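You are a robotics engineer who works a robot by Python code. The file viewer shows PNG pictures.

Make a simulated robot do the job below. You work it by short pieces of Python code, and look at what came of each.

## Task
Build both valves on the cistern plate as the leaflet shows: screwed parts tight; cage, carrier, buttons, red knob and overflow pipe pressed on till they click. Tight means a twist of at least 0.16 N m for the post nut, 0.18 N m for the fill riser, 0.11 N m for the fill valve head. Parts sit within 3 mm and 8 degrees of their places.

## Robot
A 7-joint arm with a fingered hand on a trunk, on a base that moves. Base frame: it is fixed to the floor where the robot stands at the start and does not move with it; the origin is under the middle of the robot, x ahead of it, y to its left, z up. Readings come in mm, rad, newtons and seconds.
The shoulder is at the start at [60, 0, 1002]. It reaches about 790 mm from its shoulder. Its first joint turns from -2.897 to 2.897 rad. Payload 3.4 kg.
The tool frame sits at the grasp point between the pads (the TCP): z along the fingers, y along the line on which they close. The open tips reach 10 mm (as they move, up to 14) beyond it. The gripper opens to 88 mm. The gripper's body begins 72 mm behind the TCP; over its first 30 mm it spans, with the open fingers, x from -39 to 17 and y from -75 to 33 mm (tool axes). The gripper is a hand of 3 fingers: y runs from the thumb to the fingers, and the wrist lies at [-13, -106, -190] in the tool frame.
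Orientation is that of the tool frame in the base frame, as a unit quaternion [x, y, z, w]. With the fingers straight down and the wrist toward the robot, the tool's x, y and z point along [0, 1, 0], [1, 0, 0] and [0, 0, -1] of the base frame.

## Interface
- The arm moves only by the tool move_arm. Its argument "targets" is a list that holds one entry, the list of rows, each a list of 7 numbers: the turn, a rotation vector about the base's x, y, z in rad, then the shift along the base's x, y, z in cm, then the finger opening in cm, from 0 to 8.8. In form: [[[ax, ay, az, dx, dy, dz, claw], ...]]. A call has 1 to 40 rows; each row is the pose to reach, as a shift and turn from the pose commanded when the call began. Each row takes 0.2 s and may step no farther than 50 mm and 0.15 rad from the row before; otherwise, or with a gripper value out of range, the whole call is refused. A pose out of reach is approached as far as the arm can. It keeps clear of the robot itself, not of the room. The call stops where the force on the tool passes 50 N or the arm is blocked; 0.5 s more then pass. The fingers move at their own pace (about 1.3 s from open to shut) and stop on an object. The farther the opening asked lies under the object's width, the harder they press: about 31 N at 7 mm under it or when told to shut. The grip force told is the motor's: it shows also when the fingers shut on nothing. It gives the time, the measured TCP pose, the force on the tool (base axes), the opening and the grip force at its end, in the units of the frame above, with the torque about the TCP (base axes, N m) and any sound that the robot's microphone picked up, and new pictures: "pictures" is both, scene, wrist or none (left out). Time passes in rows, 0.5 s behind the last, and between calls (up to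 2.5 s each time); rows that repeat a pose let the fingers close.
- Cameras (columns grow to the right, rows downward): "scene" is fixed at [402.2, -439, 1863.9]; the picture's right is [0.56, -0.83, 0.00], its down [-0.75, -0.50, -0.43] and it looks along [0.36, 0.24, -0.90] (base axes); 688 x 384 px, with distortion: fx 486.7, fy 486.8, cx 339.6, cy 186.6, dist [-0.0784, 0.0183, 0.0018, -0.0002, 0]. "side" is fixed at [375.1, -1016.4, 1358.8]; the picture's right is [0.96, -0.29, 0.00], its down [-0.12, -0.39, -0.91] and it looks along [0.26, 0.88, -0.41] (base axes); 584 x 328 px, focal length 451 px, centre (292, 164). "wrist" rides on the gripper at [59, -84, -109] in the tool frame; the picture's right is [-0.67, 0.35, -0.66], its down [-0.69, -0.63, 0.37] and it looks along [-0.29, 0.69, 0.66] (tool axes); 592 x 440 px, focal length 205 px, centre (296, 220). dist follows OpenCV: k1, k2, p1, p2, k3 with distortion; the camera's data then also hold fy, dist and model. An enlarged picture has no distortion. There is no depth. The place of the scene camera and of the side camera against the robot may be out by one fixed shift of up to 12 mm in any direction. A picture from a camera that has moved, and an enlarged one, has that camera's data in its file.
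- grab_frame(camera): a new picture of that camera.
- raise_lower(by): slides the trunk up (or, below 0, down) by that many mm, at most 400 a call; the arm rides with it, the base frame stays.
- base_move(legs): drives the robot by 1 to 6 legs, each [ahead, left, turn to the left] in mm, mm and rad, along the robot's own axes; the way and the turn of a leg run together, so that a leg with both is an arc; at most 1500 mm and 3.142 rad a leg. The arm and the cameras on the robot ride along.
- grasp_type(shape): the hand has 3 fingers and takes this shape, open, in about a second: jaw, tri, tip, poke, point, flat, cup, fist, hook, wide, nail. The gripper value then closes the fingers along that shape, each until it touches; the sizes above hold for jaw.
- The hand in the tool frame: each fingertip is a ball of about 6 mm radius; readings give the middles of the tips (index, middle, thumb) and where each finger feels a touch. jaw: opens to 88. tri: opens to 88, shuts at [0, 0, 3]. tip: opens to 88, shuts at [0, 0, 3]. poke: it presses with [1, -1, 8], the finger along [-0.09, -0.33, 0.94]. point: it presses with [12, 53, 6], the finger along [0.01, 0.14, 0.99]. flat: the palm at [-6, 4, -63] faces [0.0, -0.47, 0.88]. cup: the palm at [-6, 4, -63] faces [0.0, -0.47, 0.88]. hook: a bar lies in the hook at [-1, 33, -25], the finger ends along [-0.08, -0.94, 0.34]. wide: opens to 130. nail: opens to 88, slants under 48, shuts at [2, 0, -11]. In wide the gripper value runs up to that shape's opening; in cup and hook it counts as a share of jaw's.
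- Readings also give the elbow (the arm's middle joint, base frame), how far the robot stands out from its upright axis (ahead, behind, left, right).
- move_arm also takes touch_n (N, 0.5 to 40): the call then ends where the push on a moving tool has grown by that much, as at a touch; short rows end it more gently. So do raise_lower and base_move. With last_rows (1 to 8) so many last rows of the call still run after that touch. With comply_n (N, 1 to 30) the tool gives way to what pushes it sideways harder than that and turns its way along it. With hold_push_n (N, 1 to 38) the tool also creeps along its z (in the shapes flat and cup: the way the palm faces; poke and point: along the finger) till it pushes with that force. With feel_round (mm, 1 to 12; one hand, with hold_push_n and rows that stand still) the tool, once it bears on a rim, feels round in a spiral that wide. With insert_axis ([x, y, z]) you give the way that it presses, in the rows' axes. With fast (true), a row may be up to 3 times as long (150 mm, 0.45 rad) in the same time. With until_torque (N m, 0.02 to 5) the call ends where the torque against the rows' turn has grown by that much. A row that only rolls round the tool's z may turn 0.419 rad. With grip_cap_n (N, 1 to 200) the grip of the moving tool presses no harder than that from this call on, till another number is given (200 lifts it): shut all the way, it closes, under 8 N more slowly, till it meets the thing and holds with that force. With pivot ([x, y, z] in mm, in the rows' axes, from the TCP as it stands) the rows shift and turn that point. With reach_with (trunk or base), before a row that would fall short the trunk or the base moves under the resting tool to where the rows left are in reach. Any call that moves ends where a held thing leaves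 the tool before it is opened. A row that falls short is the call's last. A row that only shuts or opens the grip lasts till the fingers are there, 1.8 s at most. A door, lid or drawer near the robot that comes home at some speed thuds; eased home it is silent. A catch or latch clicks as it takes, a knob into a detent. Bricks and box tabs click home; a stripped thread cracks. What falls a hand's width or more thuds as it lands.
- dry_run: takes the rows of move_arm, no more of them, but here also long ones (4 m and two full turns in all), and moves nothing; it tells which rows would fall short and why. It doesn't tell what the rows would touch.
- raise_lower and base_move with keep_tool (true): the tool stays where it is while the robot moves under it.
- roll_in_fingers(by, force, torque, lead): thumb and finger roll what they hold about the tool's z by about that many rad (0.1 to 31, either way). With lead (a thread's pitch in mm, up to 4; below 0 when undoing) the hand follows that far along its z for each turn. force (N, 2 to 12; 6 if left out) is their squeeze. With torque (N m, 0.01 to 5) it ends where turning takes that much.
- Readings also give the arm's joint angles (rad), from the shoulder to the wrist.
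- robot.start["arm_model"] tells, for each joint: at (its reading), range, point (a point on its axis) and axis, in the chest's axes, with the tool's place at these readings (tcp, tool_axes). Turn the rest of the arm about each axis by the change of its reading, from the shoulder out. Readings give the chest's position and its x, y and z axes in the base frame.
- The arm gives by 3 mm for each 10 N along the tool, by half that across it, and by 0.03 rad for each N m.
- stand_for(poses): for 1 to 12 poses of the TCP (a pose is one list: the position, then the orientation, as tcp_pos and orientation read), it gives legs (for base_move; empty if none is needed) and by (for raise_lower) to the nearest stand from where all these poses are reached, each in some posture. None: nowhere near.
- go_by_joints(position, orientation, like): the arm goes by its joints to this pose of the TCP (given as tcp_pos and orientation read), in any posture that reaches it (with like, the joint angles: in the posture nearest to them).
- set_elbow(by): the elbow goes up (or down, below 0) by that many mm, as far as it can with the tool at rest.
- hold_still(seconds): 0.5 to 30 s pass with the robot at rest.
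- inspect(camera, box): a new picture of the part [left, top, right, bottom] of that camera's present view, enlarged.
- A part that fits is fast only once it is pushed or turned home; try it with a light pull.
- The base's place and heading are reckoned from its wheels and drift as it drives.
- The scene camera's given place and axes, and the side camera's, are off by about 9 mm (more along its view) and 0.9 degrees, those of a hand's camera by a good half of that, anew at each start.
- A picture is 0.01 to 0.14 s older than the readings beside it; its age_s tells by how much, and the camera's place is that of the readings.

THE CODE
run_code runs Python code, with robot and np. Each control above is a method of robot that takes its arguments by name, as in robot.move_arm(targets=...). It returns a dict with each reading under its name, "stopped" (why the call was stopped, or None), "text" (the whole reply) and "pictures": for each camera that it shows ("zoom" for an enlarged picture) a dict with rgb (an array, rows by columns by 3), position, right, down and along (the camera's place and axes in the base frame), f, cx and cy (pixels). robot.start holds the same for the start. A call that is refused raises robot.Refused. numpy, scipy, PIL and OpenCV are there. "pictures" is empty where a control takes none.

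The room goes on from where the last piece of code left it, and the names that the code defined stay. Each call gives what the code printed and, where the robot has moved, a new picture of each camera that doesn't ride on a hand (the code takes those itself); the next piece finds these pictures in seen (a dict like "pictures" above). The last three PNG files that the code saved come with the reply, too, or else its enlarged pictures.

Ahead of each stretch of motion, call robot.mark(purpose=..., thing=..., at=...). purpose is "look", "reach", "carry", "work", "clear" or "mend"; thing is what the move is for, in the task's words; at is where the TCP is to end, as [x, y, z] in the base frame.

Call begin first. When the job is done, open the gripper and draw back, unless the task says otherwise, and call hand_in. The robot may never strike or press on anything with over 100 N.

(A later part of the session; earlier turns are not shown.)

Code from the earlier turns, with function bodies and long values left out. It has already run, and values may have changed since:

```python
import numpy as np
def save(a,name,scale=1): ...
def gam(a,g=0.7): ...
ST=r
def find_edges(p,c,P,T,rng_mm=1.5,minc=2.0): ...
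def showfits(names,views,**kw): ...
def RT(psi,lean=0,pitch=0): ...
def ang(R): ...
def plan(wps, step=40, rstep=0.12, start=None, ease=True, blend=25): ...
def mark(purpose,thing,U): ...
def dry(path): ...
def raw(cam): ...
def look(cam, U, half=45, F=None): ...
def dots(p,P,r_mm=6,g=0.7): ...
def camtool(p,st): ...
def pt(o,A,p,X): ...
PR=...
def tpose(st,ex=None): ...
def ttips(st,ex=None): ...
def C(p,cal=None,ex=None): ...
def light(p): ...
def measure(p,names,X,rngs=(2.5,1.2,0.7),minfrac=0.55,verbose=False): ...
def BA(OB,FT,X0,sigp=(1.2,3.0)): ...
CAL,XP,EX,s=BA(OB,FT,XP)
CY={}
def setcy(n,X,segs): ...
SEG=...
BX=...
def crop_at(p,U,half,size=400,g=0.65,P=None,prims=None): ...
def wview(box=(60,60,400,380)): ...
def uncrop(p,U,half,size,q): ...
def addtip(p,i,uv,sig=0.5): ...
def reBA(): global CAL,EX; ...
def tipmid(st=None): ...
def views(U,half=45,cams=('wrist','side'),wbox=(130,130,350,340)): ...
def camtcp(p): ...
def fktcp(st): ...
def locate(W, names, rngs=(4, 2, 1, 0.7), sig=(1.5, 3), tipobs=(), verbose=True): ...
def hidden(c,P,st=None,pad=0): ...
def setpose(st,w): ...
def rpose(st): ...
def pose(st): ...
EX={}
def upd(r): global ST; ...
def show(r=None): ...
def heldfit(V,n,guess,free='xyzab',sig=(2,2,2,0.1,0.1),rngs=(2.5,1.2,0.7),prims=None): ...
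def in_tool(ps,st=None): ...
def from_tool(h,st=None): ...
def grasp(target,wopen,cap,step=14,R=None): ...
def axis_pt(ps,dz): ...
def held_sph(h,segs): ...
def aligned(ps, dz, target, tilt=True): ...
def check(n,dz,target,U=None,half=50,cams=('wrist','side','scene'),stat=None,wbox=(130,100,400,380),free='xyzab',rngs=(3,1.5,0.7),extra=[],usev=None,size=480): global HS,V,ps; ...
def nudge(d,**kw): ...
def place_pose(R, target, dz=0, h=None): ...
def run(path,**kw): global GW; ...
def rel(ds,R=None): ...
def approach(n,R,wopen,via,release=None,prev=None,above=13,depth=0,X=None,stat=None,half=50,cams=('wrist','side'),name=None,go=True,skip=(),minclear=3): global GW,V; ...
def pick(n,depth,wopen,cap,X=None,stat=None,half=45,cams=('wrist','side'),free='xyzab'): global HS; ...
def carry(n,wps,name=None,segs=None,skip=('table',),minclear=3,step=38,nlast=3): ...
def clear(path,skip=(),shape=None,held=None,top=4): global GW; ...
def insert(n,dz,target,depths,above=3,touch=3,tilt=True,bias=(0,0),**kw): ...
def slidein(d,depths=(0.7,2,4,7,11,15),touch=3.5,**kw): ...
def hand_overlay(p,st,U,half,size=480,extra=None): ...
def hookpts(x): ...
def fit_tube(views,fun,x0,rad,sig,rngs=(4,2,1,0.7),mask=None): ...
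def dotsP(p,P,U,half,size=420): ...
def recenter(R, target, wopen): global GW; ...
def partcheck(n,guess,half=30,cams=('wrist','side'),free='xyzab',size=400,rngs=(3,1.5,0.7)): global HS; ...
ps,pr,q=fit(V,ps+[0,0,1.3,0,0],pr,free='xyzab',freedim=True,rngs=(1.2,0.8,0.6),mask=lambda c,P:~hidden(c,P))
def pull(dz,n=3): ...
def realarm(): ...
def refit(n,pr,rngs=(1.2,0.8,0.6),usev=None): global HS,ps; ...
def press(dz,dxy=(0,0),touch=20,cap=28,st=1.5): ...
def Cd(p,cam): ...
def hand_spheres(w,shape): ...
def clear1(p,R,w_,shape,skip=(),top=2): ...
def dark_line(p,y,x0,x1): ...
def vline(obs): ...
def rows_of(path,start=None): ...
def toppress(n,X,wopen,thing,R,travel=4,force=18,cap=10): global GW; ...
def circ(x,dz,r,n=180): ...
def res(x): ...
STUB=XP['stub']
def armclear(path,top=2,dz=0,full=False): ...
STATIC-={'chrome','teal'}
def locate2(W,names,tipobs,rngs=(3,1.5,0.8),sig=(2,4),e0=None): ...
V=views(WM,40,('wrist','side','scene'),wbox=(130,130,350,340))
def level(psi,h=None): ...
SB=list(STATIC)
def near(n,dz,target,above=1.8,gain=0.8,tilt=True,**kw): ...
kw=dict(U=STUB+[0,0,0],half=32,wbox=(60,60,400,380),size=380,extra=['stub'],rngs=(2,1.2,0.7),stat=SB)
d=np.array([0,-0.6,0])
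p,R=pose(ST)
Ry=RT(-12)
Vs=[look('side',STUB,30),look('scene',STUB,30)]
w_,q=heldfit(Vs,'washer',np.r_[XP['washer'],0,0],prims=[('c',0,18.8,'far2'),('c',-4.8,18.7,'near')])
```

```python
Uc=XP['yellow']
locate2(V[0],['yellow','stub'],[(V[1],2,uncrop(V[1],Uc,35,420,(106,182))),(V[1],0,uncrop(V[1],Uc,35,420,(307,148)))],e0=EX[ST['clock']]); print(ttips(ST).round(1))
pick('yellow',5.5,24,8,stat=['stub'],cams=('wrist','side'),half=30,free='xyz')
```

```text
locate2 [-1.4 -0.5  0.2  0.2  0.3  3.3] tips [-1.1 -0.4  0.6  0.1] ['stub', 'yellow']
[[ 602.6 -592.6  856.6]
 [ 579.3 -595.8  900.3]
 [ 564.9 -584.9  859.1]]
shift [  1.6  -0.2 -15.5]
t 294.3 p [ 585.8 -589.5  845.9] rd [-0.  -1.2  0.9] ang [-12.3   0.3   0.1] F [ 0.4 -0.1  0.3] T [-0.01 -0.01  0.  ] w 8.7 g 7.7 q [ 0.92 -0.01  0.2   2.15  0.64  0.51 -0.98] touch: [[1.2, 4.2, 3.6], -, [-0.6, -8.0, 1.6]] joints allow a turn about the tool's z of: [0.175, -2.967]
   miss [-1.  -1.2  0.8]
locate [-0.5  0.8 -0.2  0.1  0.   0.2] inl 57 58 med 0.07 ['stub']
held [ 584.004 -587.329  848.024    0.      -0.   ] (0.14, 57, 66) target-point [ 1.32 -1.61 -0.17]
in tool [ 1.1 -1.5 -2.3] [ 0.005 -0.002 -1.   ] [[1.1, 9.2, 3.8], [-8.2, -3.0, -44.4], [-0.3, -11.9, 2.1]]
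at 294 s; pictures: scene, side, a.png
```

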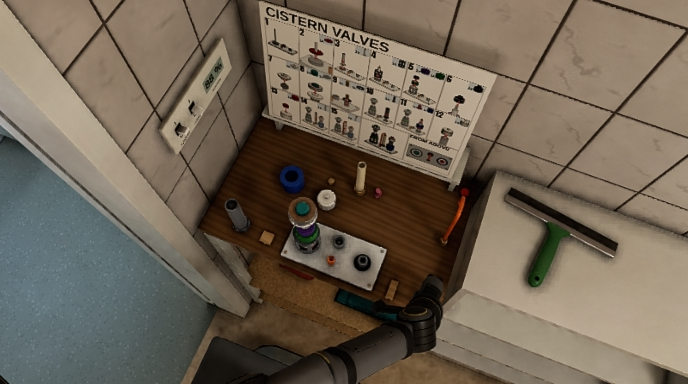

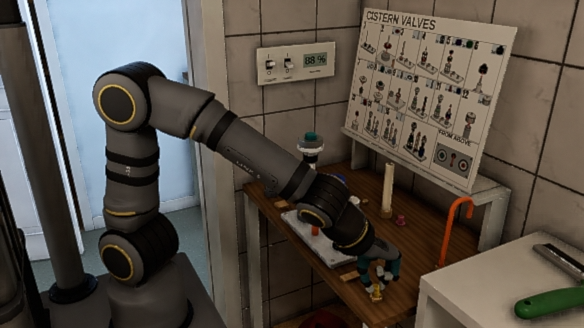

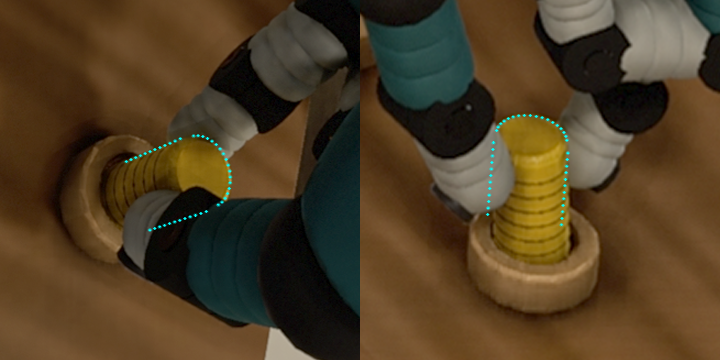

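```python
p,R=pose(ST); R2=RT(-3); e=place_pose(R2,STUB+[0,0,27.6+10])
wps=[(p+[0,0,30],),([600,-510,905],R2),(e+[0,-6,10],),(e,)]
print(armclear(plan(wps)))
PR['yellow']=[('c',0,5.7,'far'),('s',-25,-3,6.1),('c',-27.6,5.8,'near')]
if carry('yellow',wps,'yellow filter',segs=[(6,-28,0)],nlast=1):
    SB=list(STATIC)
    kw=dict(U=STUB+[0,0,14],half=32,wbox=(60,60,400,380),size=420,extra=['stub'],rngs=(2.5,1.2,0.7),stat=SB)
    check('yellow',-27.6,STUB,**kw)
```

```text
([(125, 'chrome', 6), (128, 'carrier', 6)], array([ 0.81, -0.26,  0.46,  2.22,  0.51,  0.57, -0.61]), 'elbow', array([ 230., -340., 1173.]), np.float64(0.0))
[(16.1, 'stub', 'held', 5), (31.7, 'unit', 'mid', 0), (32.5, 'washer', 'held', 5), (37.8, 'plate', 'held', 5)] 7 [(25.8, 'stub', 'thumbtip', 6), (31.7, 'unit', 'mid', 0)]
t 296.1 p [ 612.1 -444.5  889.3] rd [ 1.3  1.4 -1.3] ang [-3.  -0.2 -0.1] F [ 0.1 -0.4  0. ] T [-0.02 -0.04  0.02] w 8.7 g 8.0 q [ 0.82 -0.26  0.48  2.22  0.52  0.57 -0.61] touch: [[0.7, 3.5, 3.6], -, [0.7, -7.9, 1.6]] joints allow a turn about the tool's z of: [2.967, -3.142]
   miss [-0.6  1.   0.2]
locate [ 0.8  0.7 -0.3  0.5 -0.1  1.8] inl 543 665 med 0.16 ['head', 'over', 'pink', 'post', 'sockO', 'sockR', 'stub']
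held [ 610.913 -442.594  891.743   -0.043   -0.005] (0.13, 109, 126) target-point [ -0.86  -1.92 -10.48]
at 296 s; pictures: scene, side, a.png
```

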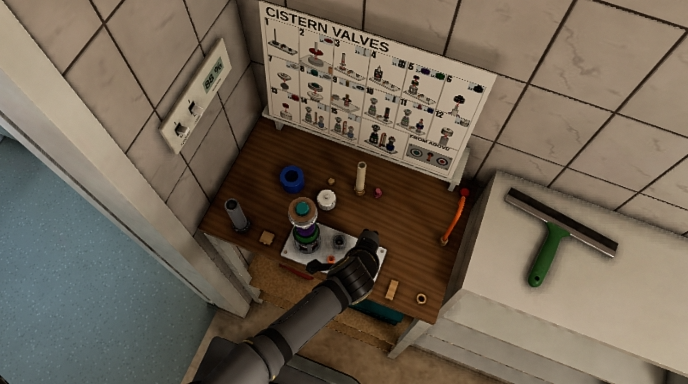

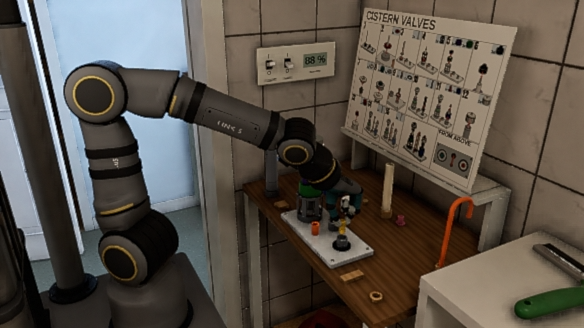

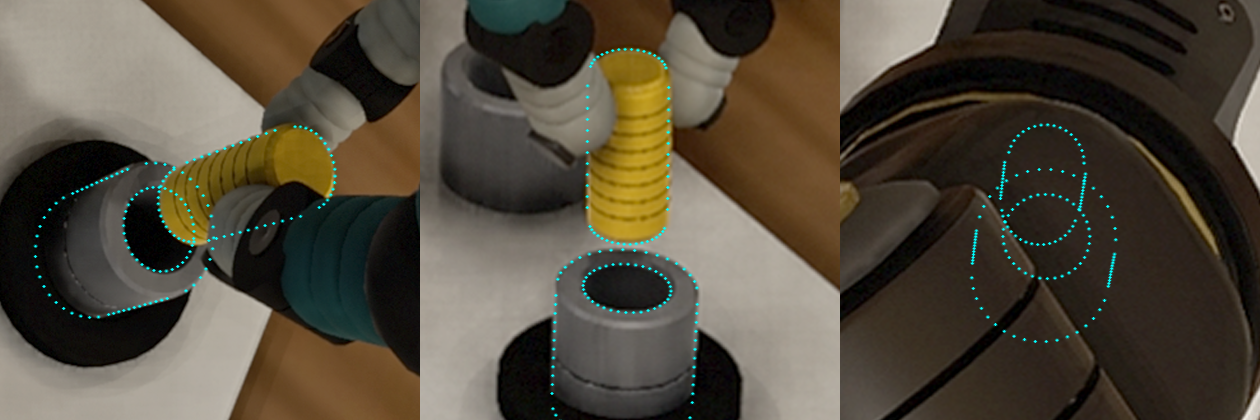

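```python
PR['stub']=[('c',0,6.7,'all'),('c',0,10.7,'far'),('s',-15,-2,10.8)]
STATIC.add('washer'); PR['washer']=[('c',0,18.8,'far2'),('c',-4.8,18.7,'near')]; XP['washer']=w_[:3].copy(); SB=list(STATIC)
kw=dict(U=STUB+[0,0,10],half=30,wbox=(60,60,400,380),size=420,extra=['stub'],rngs=(2,1.2,0.7),stat=SB,cams=('wrist','side'))
check('yellow',-27.6,STUB,**kw)
near('yellow',-27.6,STUB,**kw)
```

```text
locate [ 0.7  0.7 -0.2  0.7  0.1  1.6] inl 591 708 med 0.15 ['head', 'over', 'pink', 'post', 'sockO', 'sockR', 'stub', 'washer']
held [ 610.945 -442.595  891.763   -0.04    -0.005] (0.13, 108, 126) target-point [ -0.82  -1.9  -10.5 ]
t 297.0 p [ 613.6 -445.7  881.3] rd [ 0.3  1.2 -1.4] ang [-3.  -0.5  1.9] F [-0.2  0.1 -1.2] T [ 0.    0.02 -0.01] w 8.7 g 7.5 q [ 0.84 -0.22  0.52  2.2   0.45  0.57 -0.55] touch: [[1.0, 3.3, 3.9], -, [1.0, -7.8, 1.9]] joints allow a turn about the tool's z of: [2.967, -2.793]
   miss [1.2 0.2 0.8]
locate [ 0.5  0.8 -0.8  0.2  1.1  0.9] inl 519 636 med 0.16 ['head', 'over', 'pink', 'post', 'sockO', 'sockR', 'stub', 'washer']
held [ 612.112 -443.459  883.157   -0.016    0.008] (0.13, 123, 127) target-point [-1.33 -0.7  -1.87]
at 297 s; pictures: scene, side, a.png
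```

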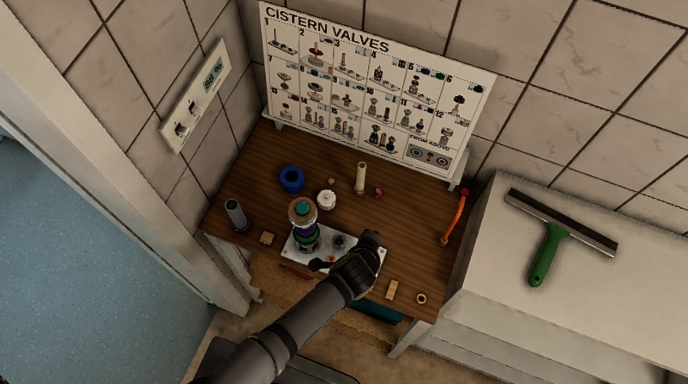

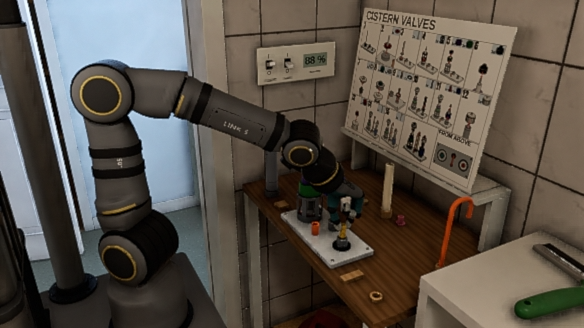

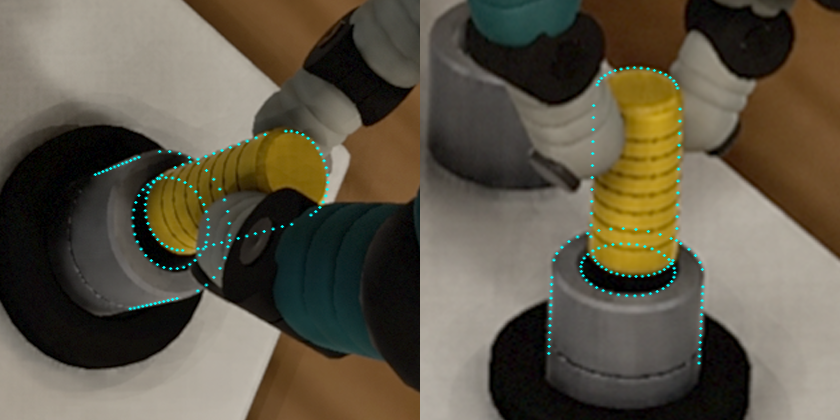

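```python
d=np.array([-1.1,-0.6,0]); run(rel([d+[0,0,-z] for z in (0.2,1.2,2.5,4,7,10,13,16.5)]),touch_n=2.5)
PR['ytop']=[('c',0,5.7,'far'),('s',-13,-3,6.1)]
check('ytop',-27.6,STUB,**kw)
```

```text
t 299.4 p [ 613.3 -446.1  867.9] rd [-0.7  1.7 -1.7] ang [-3.  -0.7  2.3] F [ 1.  -1.   1.7] T [0. 0. 0.] w 8.8 g 8.1 q [ 0.84 -0.2   0.52  2.23  0.45  0.53 -0.56] touch: [[0.7, 3.3, 4.8], -, [1.1, -7.9, 1.6]] joints allow a turn about the tool's z of: [3.142, -3.142] stopped in row 8: the force on the tool changed by as much as was asked; the commanded pose now lies on the row's line, as far along as the tool got
   miss [0.8 0.2 3.1]
locate [-1.3  0.7 -0.8 -0.4  0.5  1.8] inl 506 587 med 0.15 ['head', 'over', 'pink', 'sockO', 'sockR', 'stub', 'washer']
held [ 610.418 -444.049  869.516   -0.036    0.013] (0.07, 70, 71) target-point [-0.2   0.05 11.75]
at 299 s; pictures: scene, side, a.png
```

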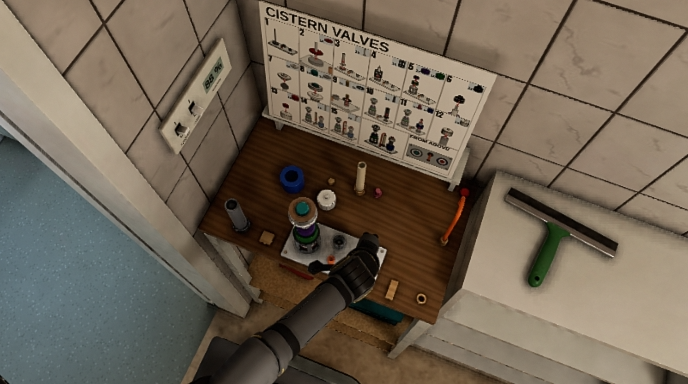

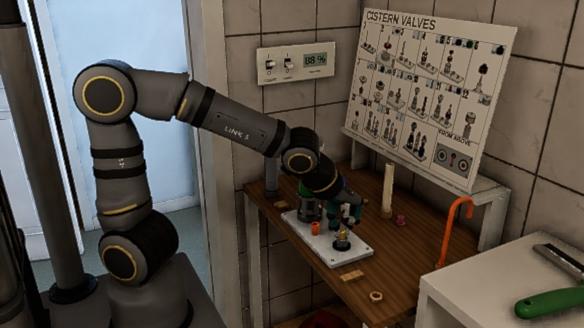

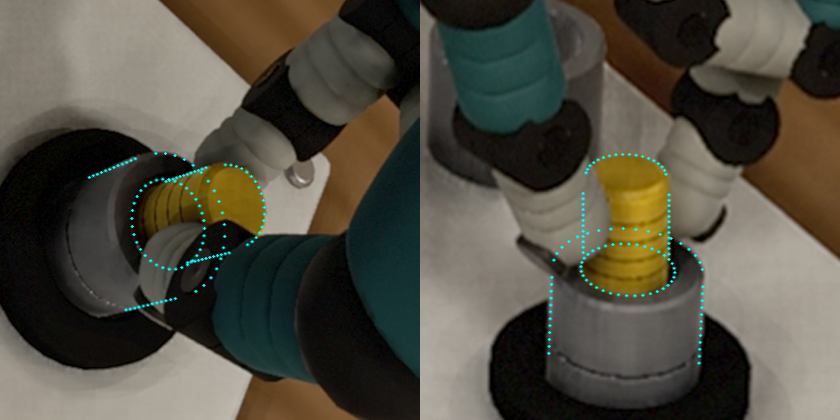

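```python
p,R=pose(ST); XP['yellow']=np.r_[STUB[:2],869.5]; CY['yellow']=[(STUB[0],STUB[1],6,850,869.5)]; CY['cup']=[(585,-589,11,820,829)]; Rr=RT(12)
via=[(p+[0,0,28],),([545,-385,945],RT(5),30),([530,-290,965],Rr,38),([575,-175,968],Rr,42)]
print(armclear(plan(via+[(XP['riser']+[0,0,15],Rr)])))
approach('riser',Rr,42,via,release=24,prev='yellow filter',name='fill riser',cams=('wrist','side','scene'),half=45,above=12,stat=['riser','blue','head'])
Vs=[look('side',STUB,30),look('scene',STUB,30)]
y_,q=heldfit(Vs,'ytop',np.r_[XP['yellow'],0,0],free='xyz'); print(y_.round(2),q)
save(np.hstack([crop_at(v,STUB,30,300,g=0.6) for v in Vs]),'b.png')
```

```text
([(94, 'wallL', 11), (104, 'wallL2', 11)], array([ 0.94, -0.6 ,  1.17,  1.9 ,  0.61,  0.87, -0.1 ]), 'elbow', array([ 188., -249., 1135.]), np.float64(0.0))
[(4.0, 'yellow', 'thumbtip', 0), (10.5, 'riser', 'indextip', 11), (11.6, 'carrier', 'mid', 6), (12.0, 'stub', 'thumbtip', 0)] 12
t 301.0 p [ 613.3 -446.6  867.8] rd [-0.9  1.7 -1.8] ang [-3.  -0.7  2.3] F [0.1 0.  0.4] T [ 0.01 -0.01  0.03] w 23.9 g 0.0 q [ 0.84 -0.2   0.52  2.22  0.45  0.53 -0.56] joints allow a turn about the tool's z of: [3.142, -3.142]
   miss [-0.  -0.4 -0.1]
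t 302.9 p [ 535.9 -347.2  949.9] rd [-1.4 -0.   1.1] ang [ 7.6  0.2 -0.2] F [-0.3 -0.5 -0.4] T [0.01 0.02 0.01] w 35.6 g 0.0 q [ 0.45 -0.66  0.29  2.32  0.46  0.87 -0.47] out of reach, approached as far as the arm can: row 6 (row 6: the arm would meet the robot's body; short by 32.0 mm and 0.035 rad) joints allow a turn about the tool's z of: [0.0, -2.793]
   miss [ -59.8 -190.4   -6.5]
locate [-1.1  0.3  0.1  0.3 -2.  -3. ] inl 205 275 med 0.15 ['blue', 'head', 'riser']
tips [[558.7, -344.0, 947.5], [510.9, -350.3, 947.7]] part [ 595.6 -156.8  941.4]
[ 611.3  -444.05  869.64    0.      0.  ] (0.15, 109, 115)
at 303 s; pictures: scene, side, a.png, b.png
```

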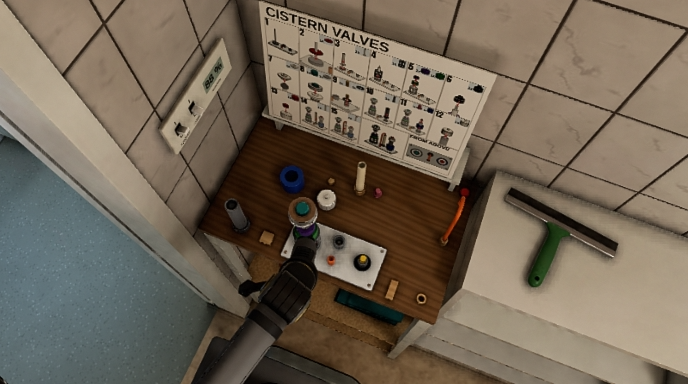

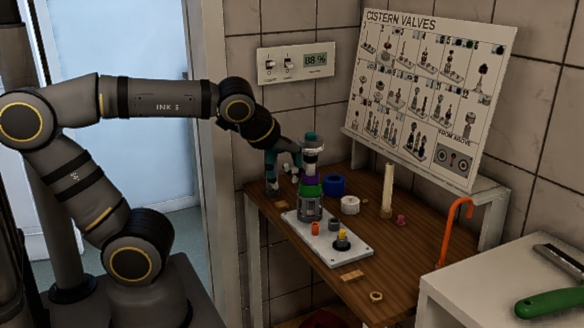

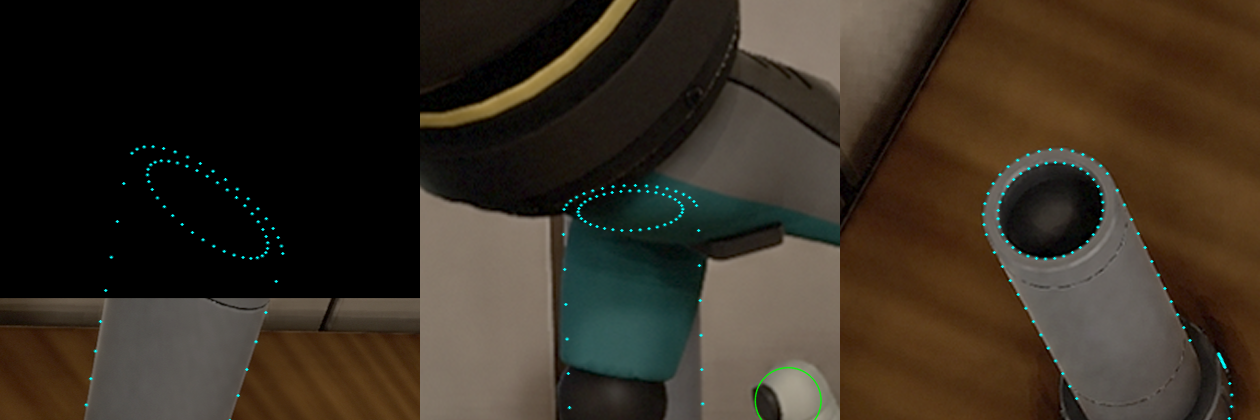

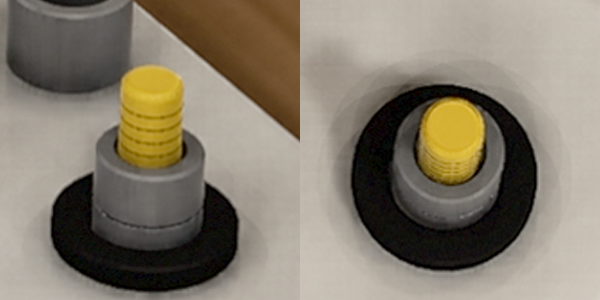

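```python
def dry(path,quiet=False):
    t=robot.dry_run(targets=[rows_of(path)])['text'].split('\n')[0]
    if not quiet: print('dry:',t[:220])
    return t.startswith('every row')
pre=XP['riser']+[0,0,15]
for via in [[([537,-300,955],RT(8,0,-8)),([560,-220,965],RT(12,0,-4))],[([540,-330,1000],),([560,-290,1055],),([590,-190,1010],Rr,42)],[([540,-290,955],RT(30)),([575,-200,968],RT(20),42)],[([545,-290,955],RT(-25)),([575,-200,968],RT(-5),42)]]:
    b=plan(via+[(pre,Rr,42)],blend=20); print(len(b),clear(b,top=2),armclear(b)[1:]); dry(b)
```

```text
8 [(3.9, 'carrier', 'mid', 2), (6.4, 'chrome', 'mid', 1)] (array([ 0.74, -0.39,  1.12,  1.9 ,  0.27,  0.78,  0.14]), 'elbow', array([ 201., -297., 1160.]), np.float64(0.0))
dry: every row is in reach
10 [(4.2, 'chrome', 'indextip', 2), (6.1, 'carrier', 'indextip', 1)] (array([ 0.72, -0.38,  1.11,  1.9 ,  0.25,  0.78,  0.16]), 'elbow', array([ 202., -300., 1161.]), np.float64(0.0))
dry: every row is in reach
9 [(7.2, 'carrier', 'mid', 2), (10.3, 'chrome', 'mid', 3)] (array([ 0.72, -0.38,  1.11,  1.9 ,  0.25,  0.78,  0.16]), 'elbow', array([ 202., -300., 1161.]), np.float64(0.0))
dry: every row is in reach
13 [(6.1, 'carrier', 'index', 4), (10.4, 'chrome', 'index', 4)] (array([ 0.83, -0.48,  1.15,  1.9 ,  0.42,  0.81,  0.03]), 'elbow', array([ 194., -277., 1151.]), np.float64(0.0))
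dry: would fall short: row 2, 3, 4, 5, 6, 7, 8 (row 2: the arm would meet the robot's body; short by 11.0 mm and 0.105 rad; another posture of the arm reaches the last pose; with reach_with the robot looks for a place from wh
at 303 s; pictures: scene, side
```

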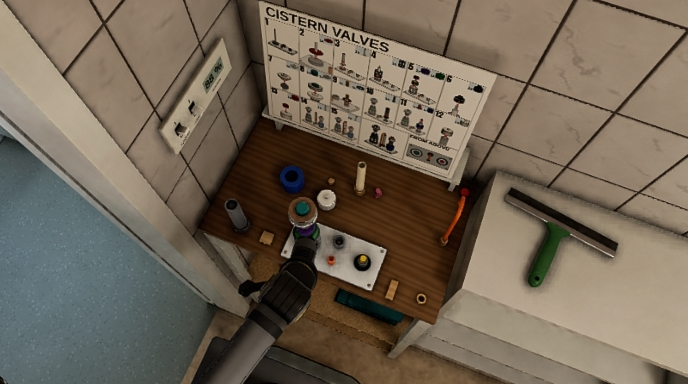

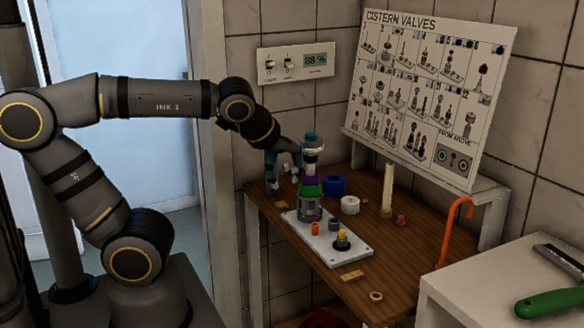

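```python
import inspect as _ins
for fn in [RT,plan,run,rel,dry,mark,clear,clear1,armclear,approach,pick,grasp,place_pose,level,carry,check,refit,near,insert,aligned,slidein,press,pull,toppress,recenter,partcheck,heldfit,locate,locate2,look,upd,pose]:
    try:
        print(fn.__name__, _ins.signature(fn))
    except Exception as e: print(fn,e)
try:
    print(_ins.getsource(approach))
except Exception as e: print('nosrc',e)
print({k:np.round(v,1) for k,v in XP.items()})
print(STATIC)
print(PR.keys(), SEG.keys())
print(CY)
print(BX)
print(pose(ST))
```

```text
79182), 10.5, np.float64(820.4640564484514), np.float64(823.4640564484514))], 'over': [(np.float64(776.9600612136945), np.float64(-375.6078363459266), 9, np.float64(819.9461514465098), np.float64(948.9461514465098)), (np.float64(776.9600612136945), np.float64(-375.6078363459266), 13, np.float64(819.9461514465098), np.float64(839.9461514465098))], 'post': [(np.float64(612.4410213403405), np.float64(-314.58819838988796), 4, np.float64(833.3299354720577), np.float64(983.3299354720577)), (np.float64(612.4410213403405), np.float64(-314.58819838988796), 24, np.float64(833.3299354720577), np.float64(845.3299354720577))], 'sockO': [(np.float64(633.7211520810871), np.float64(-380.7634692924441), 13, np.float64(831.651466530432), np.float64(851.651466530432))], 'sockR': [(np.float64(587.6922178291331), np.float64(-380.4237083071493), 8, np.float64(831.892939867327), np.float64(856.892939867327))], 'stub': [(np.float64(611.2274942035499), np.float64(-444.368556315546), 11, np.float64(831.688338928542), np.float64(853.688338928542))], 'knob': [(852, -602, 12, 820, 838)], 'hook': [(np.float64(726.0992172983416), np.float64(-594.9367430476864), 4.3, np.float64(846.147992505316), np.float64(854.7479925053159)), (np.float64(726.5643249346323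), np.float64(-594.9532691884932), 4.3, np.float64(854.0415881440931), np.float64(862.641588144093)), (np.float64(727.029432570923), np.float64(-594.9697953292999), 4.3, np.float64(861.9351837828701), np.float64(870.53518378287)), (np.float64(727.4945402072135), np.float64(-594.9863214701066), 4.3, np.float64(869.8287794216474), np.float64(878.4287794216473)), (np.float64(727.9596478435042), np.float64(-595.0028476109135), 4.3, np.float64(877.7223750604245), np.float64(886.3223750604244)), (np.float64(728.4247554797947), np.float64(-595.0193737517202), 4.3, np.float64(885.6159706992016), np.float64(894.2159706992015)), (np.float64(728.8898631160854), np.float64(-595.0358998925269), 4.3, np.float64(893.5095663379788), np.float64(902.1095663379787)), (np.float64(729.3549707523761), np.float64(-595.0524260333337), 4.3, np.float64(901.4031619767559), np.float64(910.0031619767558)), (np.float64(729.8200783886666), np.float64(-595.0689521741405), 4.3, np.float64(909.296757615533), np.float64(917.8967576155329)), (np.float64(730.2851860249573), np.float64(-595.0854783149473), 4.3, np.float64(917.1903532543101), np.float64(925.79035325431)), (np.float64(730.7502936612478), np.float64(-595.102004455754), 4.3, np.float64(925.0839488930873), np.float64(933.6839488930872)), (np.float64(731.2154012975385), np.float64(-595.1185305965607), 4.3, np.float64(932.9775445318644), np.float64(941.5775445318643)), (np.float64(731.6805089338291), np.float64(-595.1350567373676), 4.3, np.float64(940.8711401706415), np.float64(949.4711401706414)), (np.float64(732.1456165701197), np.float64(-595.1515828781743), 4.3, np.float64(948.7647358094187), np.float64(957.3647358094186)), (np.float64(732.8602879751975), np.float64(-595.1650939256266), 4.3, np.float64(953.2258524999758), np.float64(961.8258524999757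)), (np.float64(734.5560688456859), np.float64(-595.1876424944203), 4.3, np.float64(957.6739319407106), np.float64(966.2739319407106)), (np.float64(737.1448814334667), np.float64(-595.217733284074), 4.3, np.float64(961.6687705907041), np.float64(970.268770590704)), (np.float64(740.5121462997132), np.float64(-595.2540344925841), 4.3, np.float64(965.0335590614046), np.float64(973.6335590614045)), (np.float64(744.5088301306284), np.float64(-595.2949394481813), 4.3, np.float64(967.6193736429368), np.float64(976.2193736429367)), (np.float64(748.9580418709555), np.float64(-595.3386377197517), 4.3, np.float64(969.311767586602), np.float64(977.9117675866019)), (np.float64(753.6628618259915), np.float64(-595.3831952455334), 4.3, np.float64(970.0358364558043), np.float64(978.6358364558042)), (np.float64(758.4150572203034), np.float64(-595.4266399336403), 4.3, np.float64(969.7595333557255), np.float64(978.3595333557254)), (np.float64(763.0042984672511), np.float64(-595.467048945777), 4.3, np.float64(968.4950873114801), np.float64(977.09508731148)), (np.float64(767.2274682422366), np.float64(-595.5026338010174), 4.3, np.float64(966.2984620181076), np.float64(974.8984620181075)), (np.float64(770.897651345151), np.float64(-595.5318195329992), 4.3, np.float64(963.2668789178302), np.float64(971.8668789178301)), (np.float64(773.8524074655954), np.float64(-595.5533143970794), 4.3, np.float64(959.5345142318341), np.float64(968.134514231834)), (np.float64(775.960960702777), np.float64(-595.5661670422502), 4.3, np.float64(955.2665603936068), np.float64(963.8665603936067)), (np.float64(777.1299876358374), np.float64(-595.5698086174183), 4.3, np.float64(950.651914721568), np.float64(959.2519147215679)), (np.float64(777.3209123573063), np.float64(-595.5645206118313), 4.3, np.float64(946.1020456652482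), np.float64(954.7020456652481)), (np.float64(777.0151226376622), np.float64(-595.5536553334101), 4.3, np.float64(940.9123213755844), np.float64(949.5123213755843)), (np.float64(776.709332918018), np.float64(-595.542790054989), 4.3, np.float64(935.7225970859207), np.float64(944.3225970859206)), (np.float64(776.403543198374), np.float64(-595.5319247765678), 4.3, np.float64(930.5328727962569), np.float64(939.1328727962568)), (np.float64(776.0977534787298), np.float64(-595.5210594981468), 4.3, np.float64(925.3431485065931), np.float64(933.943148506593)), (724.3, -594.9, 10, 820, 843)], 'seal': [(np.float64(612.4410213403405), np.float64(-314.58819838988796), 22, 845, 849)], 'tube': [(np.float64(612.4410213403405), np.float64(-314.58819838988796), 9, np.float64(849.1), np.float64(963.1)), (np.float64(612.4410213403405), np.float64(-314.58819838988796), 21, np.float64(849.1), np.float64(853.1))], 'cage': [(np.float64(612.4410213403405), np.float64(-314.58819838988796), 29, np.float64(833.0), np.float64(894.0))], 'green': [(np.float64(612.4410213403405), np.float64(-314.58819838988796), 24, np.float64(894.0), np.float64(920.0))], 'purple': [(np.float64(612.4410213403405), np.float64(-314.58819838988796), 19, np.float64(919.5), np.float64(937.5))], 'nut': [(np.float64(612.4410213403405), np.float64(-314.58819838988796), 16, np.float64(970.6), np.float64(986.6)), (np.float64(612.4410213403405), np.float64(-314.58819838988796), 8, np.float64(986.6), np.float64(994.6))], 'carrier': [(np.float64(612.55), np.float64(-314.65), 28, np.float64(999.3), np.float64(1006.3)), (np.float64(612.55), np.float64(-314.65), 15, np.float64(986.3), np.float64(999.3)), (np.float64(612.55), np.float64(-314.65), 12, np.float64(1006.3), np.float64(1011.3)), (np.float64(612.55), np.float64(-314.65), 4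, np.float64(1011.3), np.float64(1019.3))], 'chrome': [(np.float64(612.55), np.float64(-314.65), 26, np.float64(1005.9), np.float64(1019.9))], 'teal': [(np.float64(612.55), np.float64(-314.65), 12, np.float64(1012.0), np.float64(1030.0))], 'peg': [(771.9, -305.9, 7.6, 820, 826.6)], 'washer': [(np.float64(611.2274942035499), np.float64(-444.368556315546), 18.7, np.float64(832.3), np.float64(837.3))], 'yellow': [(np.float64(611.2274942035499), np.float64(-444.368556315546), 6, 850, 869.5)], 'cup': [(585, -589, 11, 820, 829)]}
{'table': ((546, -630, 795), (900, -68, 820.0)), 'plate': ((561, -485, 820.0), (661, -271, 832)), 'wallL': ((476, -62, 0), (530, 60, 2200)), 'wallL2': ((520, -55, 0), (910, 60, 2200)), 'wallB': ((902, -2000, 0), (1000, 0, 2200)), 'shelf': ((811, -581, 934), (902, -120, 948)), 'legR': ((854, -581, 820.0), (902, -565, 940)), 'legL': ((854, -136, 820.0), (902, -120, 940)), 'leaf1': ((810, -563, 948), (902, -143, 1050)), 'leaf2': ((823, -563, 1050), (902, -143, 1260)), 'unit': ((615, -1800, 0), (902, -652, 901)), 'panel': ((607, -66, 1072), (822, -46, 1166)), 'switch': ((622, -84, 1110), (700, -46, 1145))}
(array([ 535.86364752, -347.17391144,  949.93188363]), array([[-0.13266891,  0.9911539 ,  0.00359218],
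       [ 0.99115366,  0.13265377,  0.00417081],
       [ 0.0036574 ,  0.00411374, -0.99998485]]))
at 303 s; pictures: none, as the robot has not moved
```

```python
a=look('side',[[815,-560,950],[835,-145,1260]],10); save(gam(a['rgb'],0.8),'l.png',min(1,1500/a['rgb'].shape[1])); print(a['rgb'].shape)
b=look('scene',[[560,-640,820],[880,-120,820],[560,-120,940],[880,-640,820]],30); save(gam(b['rgb'],0.7),'s.png',min(1,1400/b['rgb'].shape[1])); print(b['rgb'].shape)
c_=look('side',[[560,-640,820],[880,-120,820],[560,-120,1040],[880,-640,820]],30); save(gam(c_['rgb'],0.7),'d.png',min(1,1400/c_['rgb'].shape[1])); print(c_['rgb'].shape)
```

```text
(1199, 731, 3)
(1350, 1818, 3)
(1397, 1773, 3)
at 303 s; pictures: l.png, s.png, d.png
```

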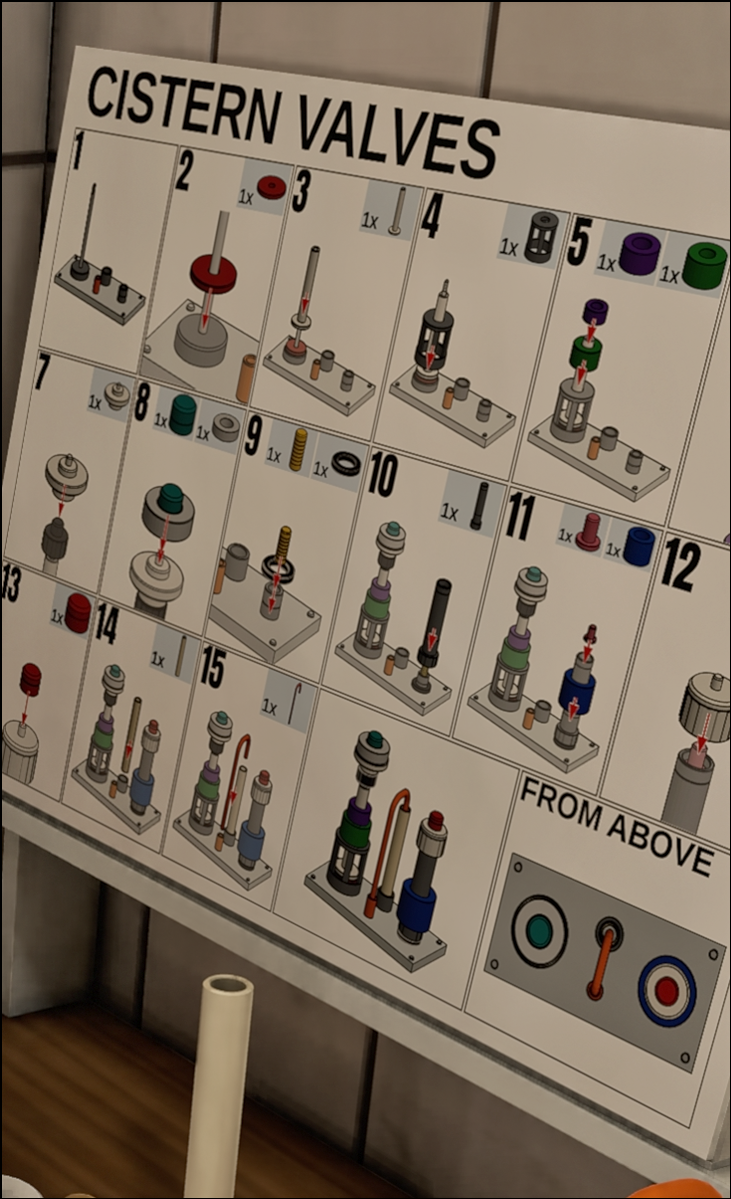

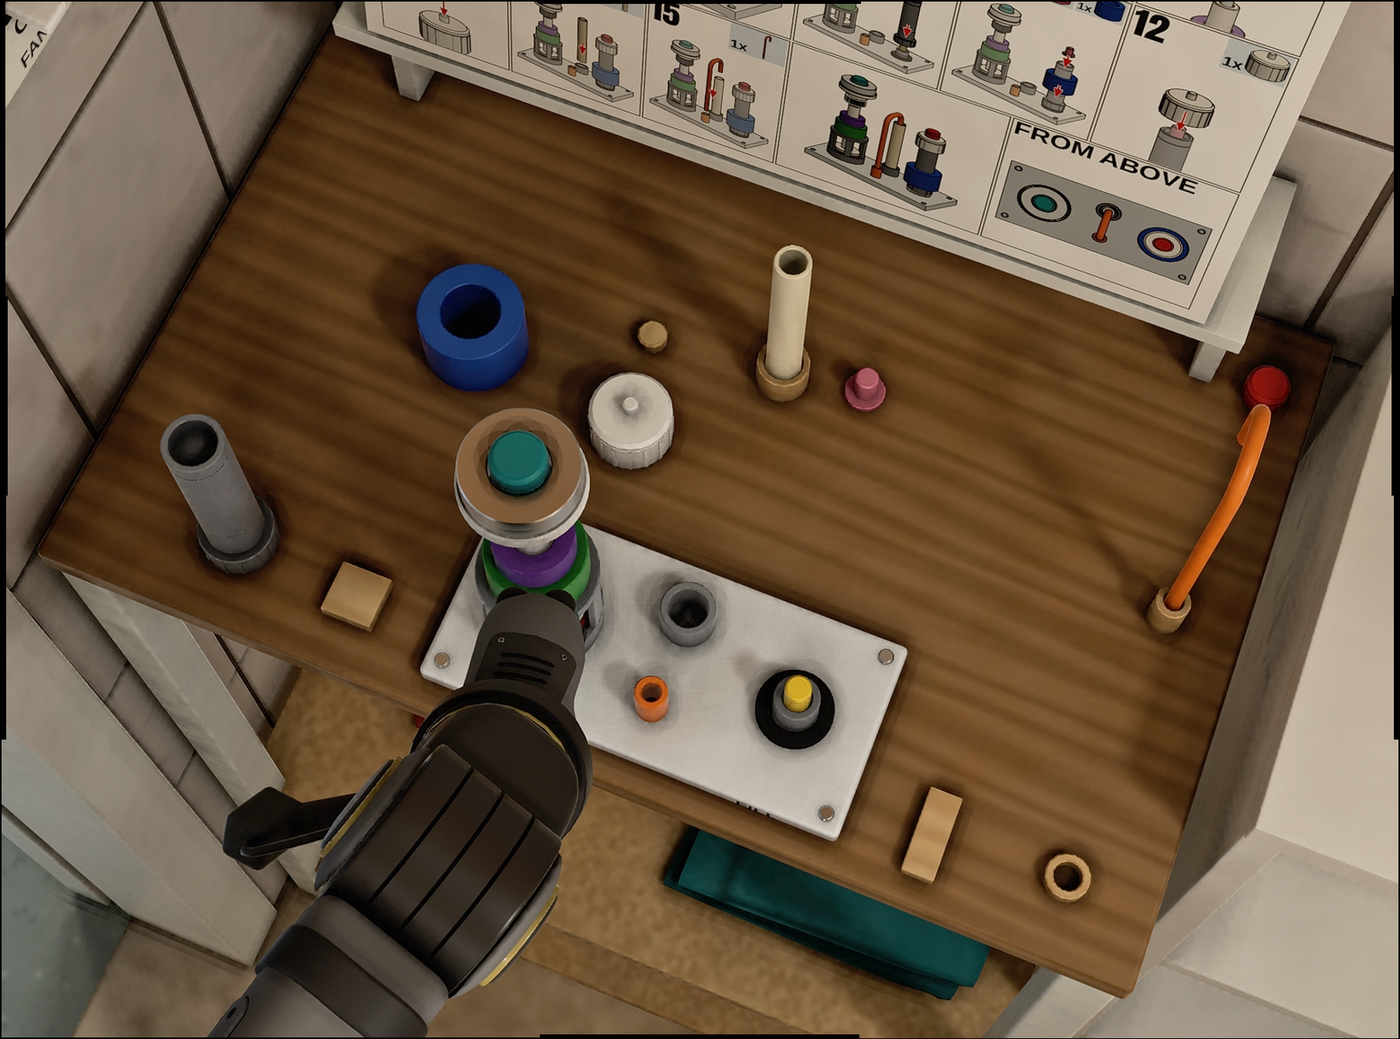

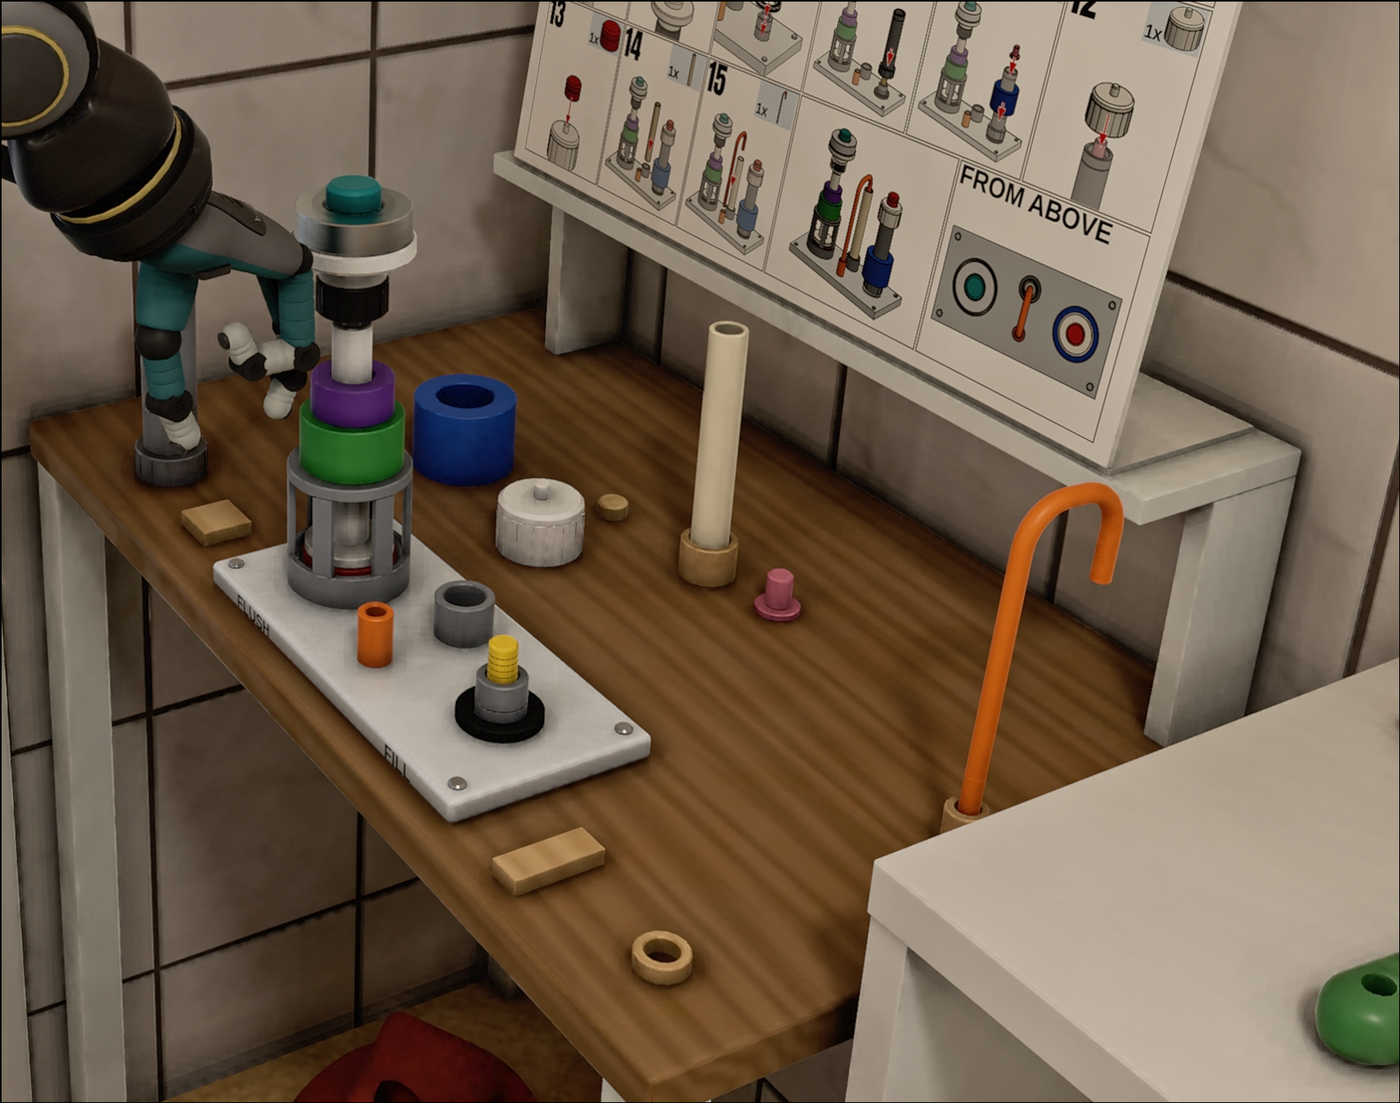

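```python
Rr=RT(12); pre=XP['riser'][:3]+[0,0,15]-Rr@[0,0,3]
for via in [ [([540,-290,955],RT(30)),([575,-200,968],RT(20),42)],
             [([534,-300,948],RT(30)),([545,-245,955],RT(30)),([580,-185,968],RT(18),42)],
             [([536,-300,945],RT(35)),([548,-240,955],RT(30)),([582,-180,968],RT(18),42)],
             [([532,-300,948],RT(25)),([540,-240,955],RT(25)),([582,-180,968],RT(18),42)],
             [([530,-300,950],RT(20)),([535,-240,955],RT(20)),([582,-180,968],RT(15),42)],]:
    b=plan(list(via)+[(pre,Rr,42)],blend=20); print(clear(b,top=3),len(b),armclear(b)[0]); dry(b)
print(clear1(*pose(ST),ST['width'],'tip',top=3))
```

```text
[(7.2, 'carrier', 'mid', 2), (10.3, 'chrome', 'mid', 3), (12.6, 'riser', 'indextip', 7)] 9 [(94, 'wallL', 8), (104, 'wallL2', 8)]
dry: every row is in reach
[(11.9, 'carrier', 'mid', 3), (13.0, 'riser', 'indextip', 9), (15.2, 'chrome', 'mid', 3)] 10 [(94, 'wallL', 9), (104, 'wallL2', 9)]
dry: every row is in reach
[(10.8, 'carrier', 'mid', 3), (13.0, 'riser', 'thumbtip', 10), (14.0, 'chrome', 'mid', 3)] 11 [(94, 'wallL', 10), (104, 'wallL2', 10)]
dry: every row is in reach
[(13.0, 'riser', 'thumbtip', 8), (13.7, 'carrier', 'mid', 2), (17.0, 'chrome', 'mid', 2)] 9 [(94, 'wallL', 8), (104, 'wallL2', 8)]
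dry: every row is in reach
[(13.0, 'riser', 'thumbtip', 7), (15.6, 'carrier', 'mid', 1), (18.8, 'chrome', 'mid', 1)] 8 [(94, 'wallL', 7), (104, 'wallL2', 7)]
dry: every row is in reach
[(19.7, 'carrier', 'index'), (24.1, 'chrome', 'index'), (27.1, 'nut', 'index')]
at 303 s; pictures: scene, side
```

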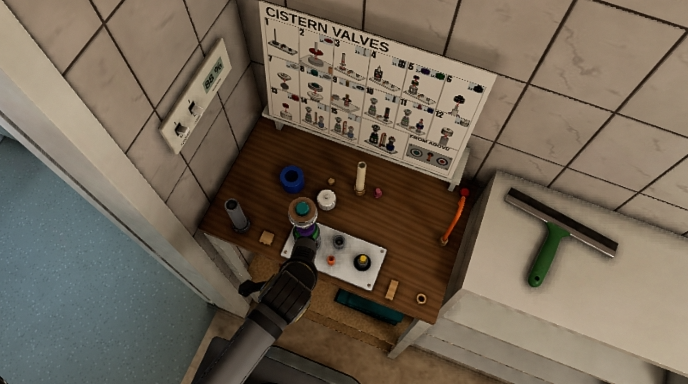

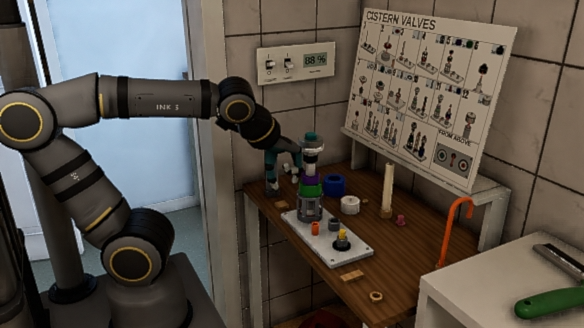

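```python
approach('riser',Rr,42,[([530,-300,950],RT(20)),([535,-240,955],RT(20)),([582,-180,968],RT(15),42)],above=15,name='fill riser',stat=['riser','blue','head'],half=50)
```

```text
[(13.0, 'riser', 'thumbtip', 7), (15.6, 'carrier', 'mid', 1), (18.8, 'chrome', 'mid', 1), (23.5, 'nut', 'mid', 1)] 8
t 305.1 p [ 599.1 -157.6  963.7] rd [ 0.6  1.3 -1.1] ang [12.1 -0.2  0.1] F [ 0.5 -0.2  0. ] T [-0.03  0.03  0.  ] w 41.3 g 0.1 q [ 0.74 -0.35  1.13  1.87  0.22  0.8   0.16] joints allow a turn about the tool's z of: [0.175, -2.443]
   miss [ 3.4 -0.9  4.3]
locate [ 0.2  0.7 -0.7  0.6  0.4  1. ] inl 186 206 med 0.12 ['blue', 'riser']
tips [[626.3, -151.0, 959.5], [572.0, -163.4, 961.6]] part [ 595.6 -156.8  941.4]
at 305 s; pictures: scene, side, a.png
```

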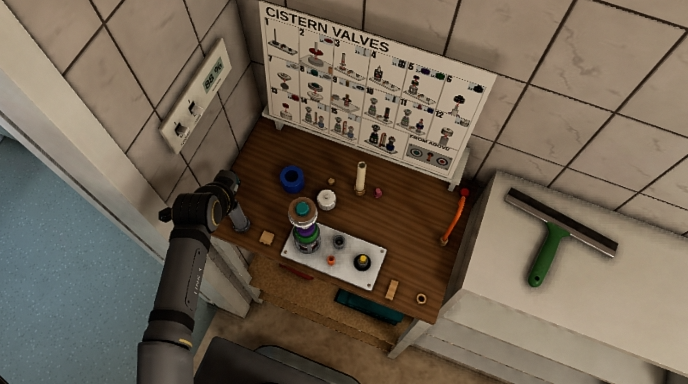

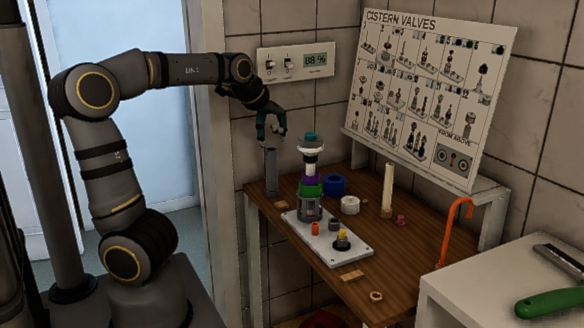

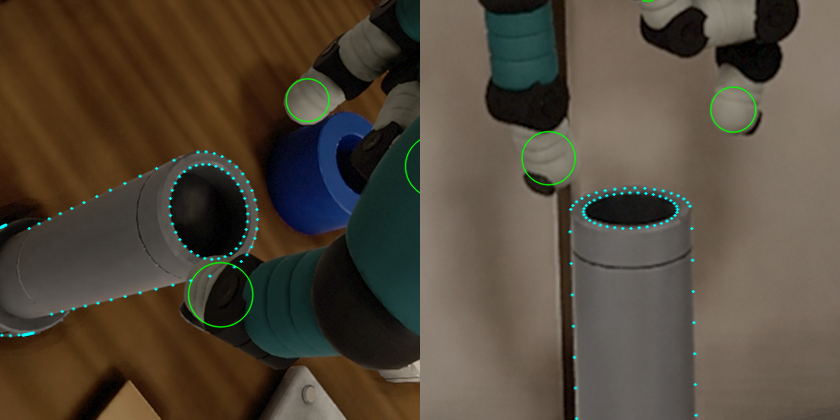

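```python
pick('riser',9,40,10,stat=['blue','head'],half=70)
```

```text
shift [ -3.5   0.4 -28.1]
t 307.9 p [ 595.5 -157.   933.4] rd [-0.8 -0.4 -0.6] ang [12.3 -0.2  0.1] F [0.1 0.1 0.1] T [ 0.01 -0.02  0.  ] w 25.2 g 9.7 q [ 0.73 -0.36  1.15  1.96  0.23  0.7   0.17] touch: [[0.8, 12.6, 3.4], -, [1.4, -14.8, 1.5]] joints allow a turn about the tool's z of: [0.175, -2.618]
   miss [-0.1  0.2 -2.2]
locate [ 0.4  0.5  0.2  0.1 -0.2  0.2] inl 12 20 med 0.33 ['blue']
held [ 595.491 -155.168  941.677    0.005   -0.004] (0.17, 179, 227) target-point [ 0.16 -1.59 -0.25]
in tool [ 1.4 -0.1 -8. ] [-0.008  0.003 -1.   ] [[1.0, 16.7, 2.2], [-6.7, -3.3, -44.0], [-0.1, -18.8, 2.2]]
at 308 s; pictures: scene, side, a.png
```

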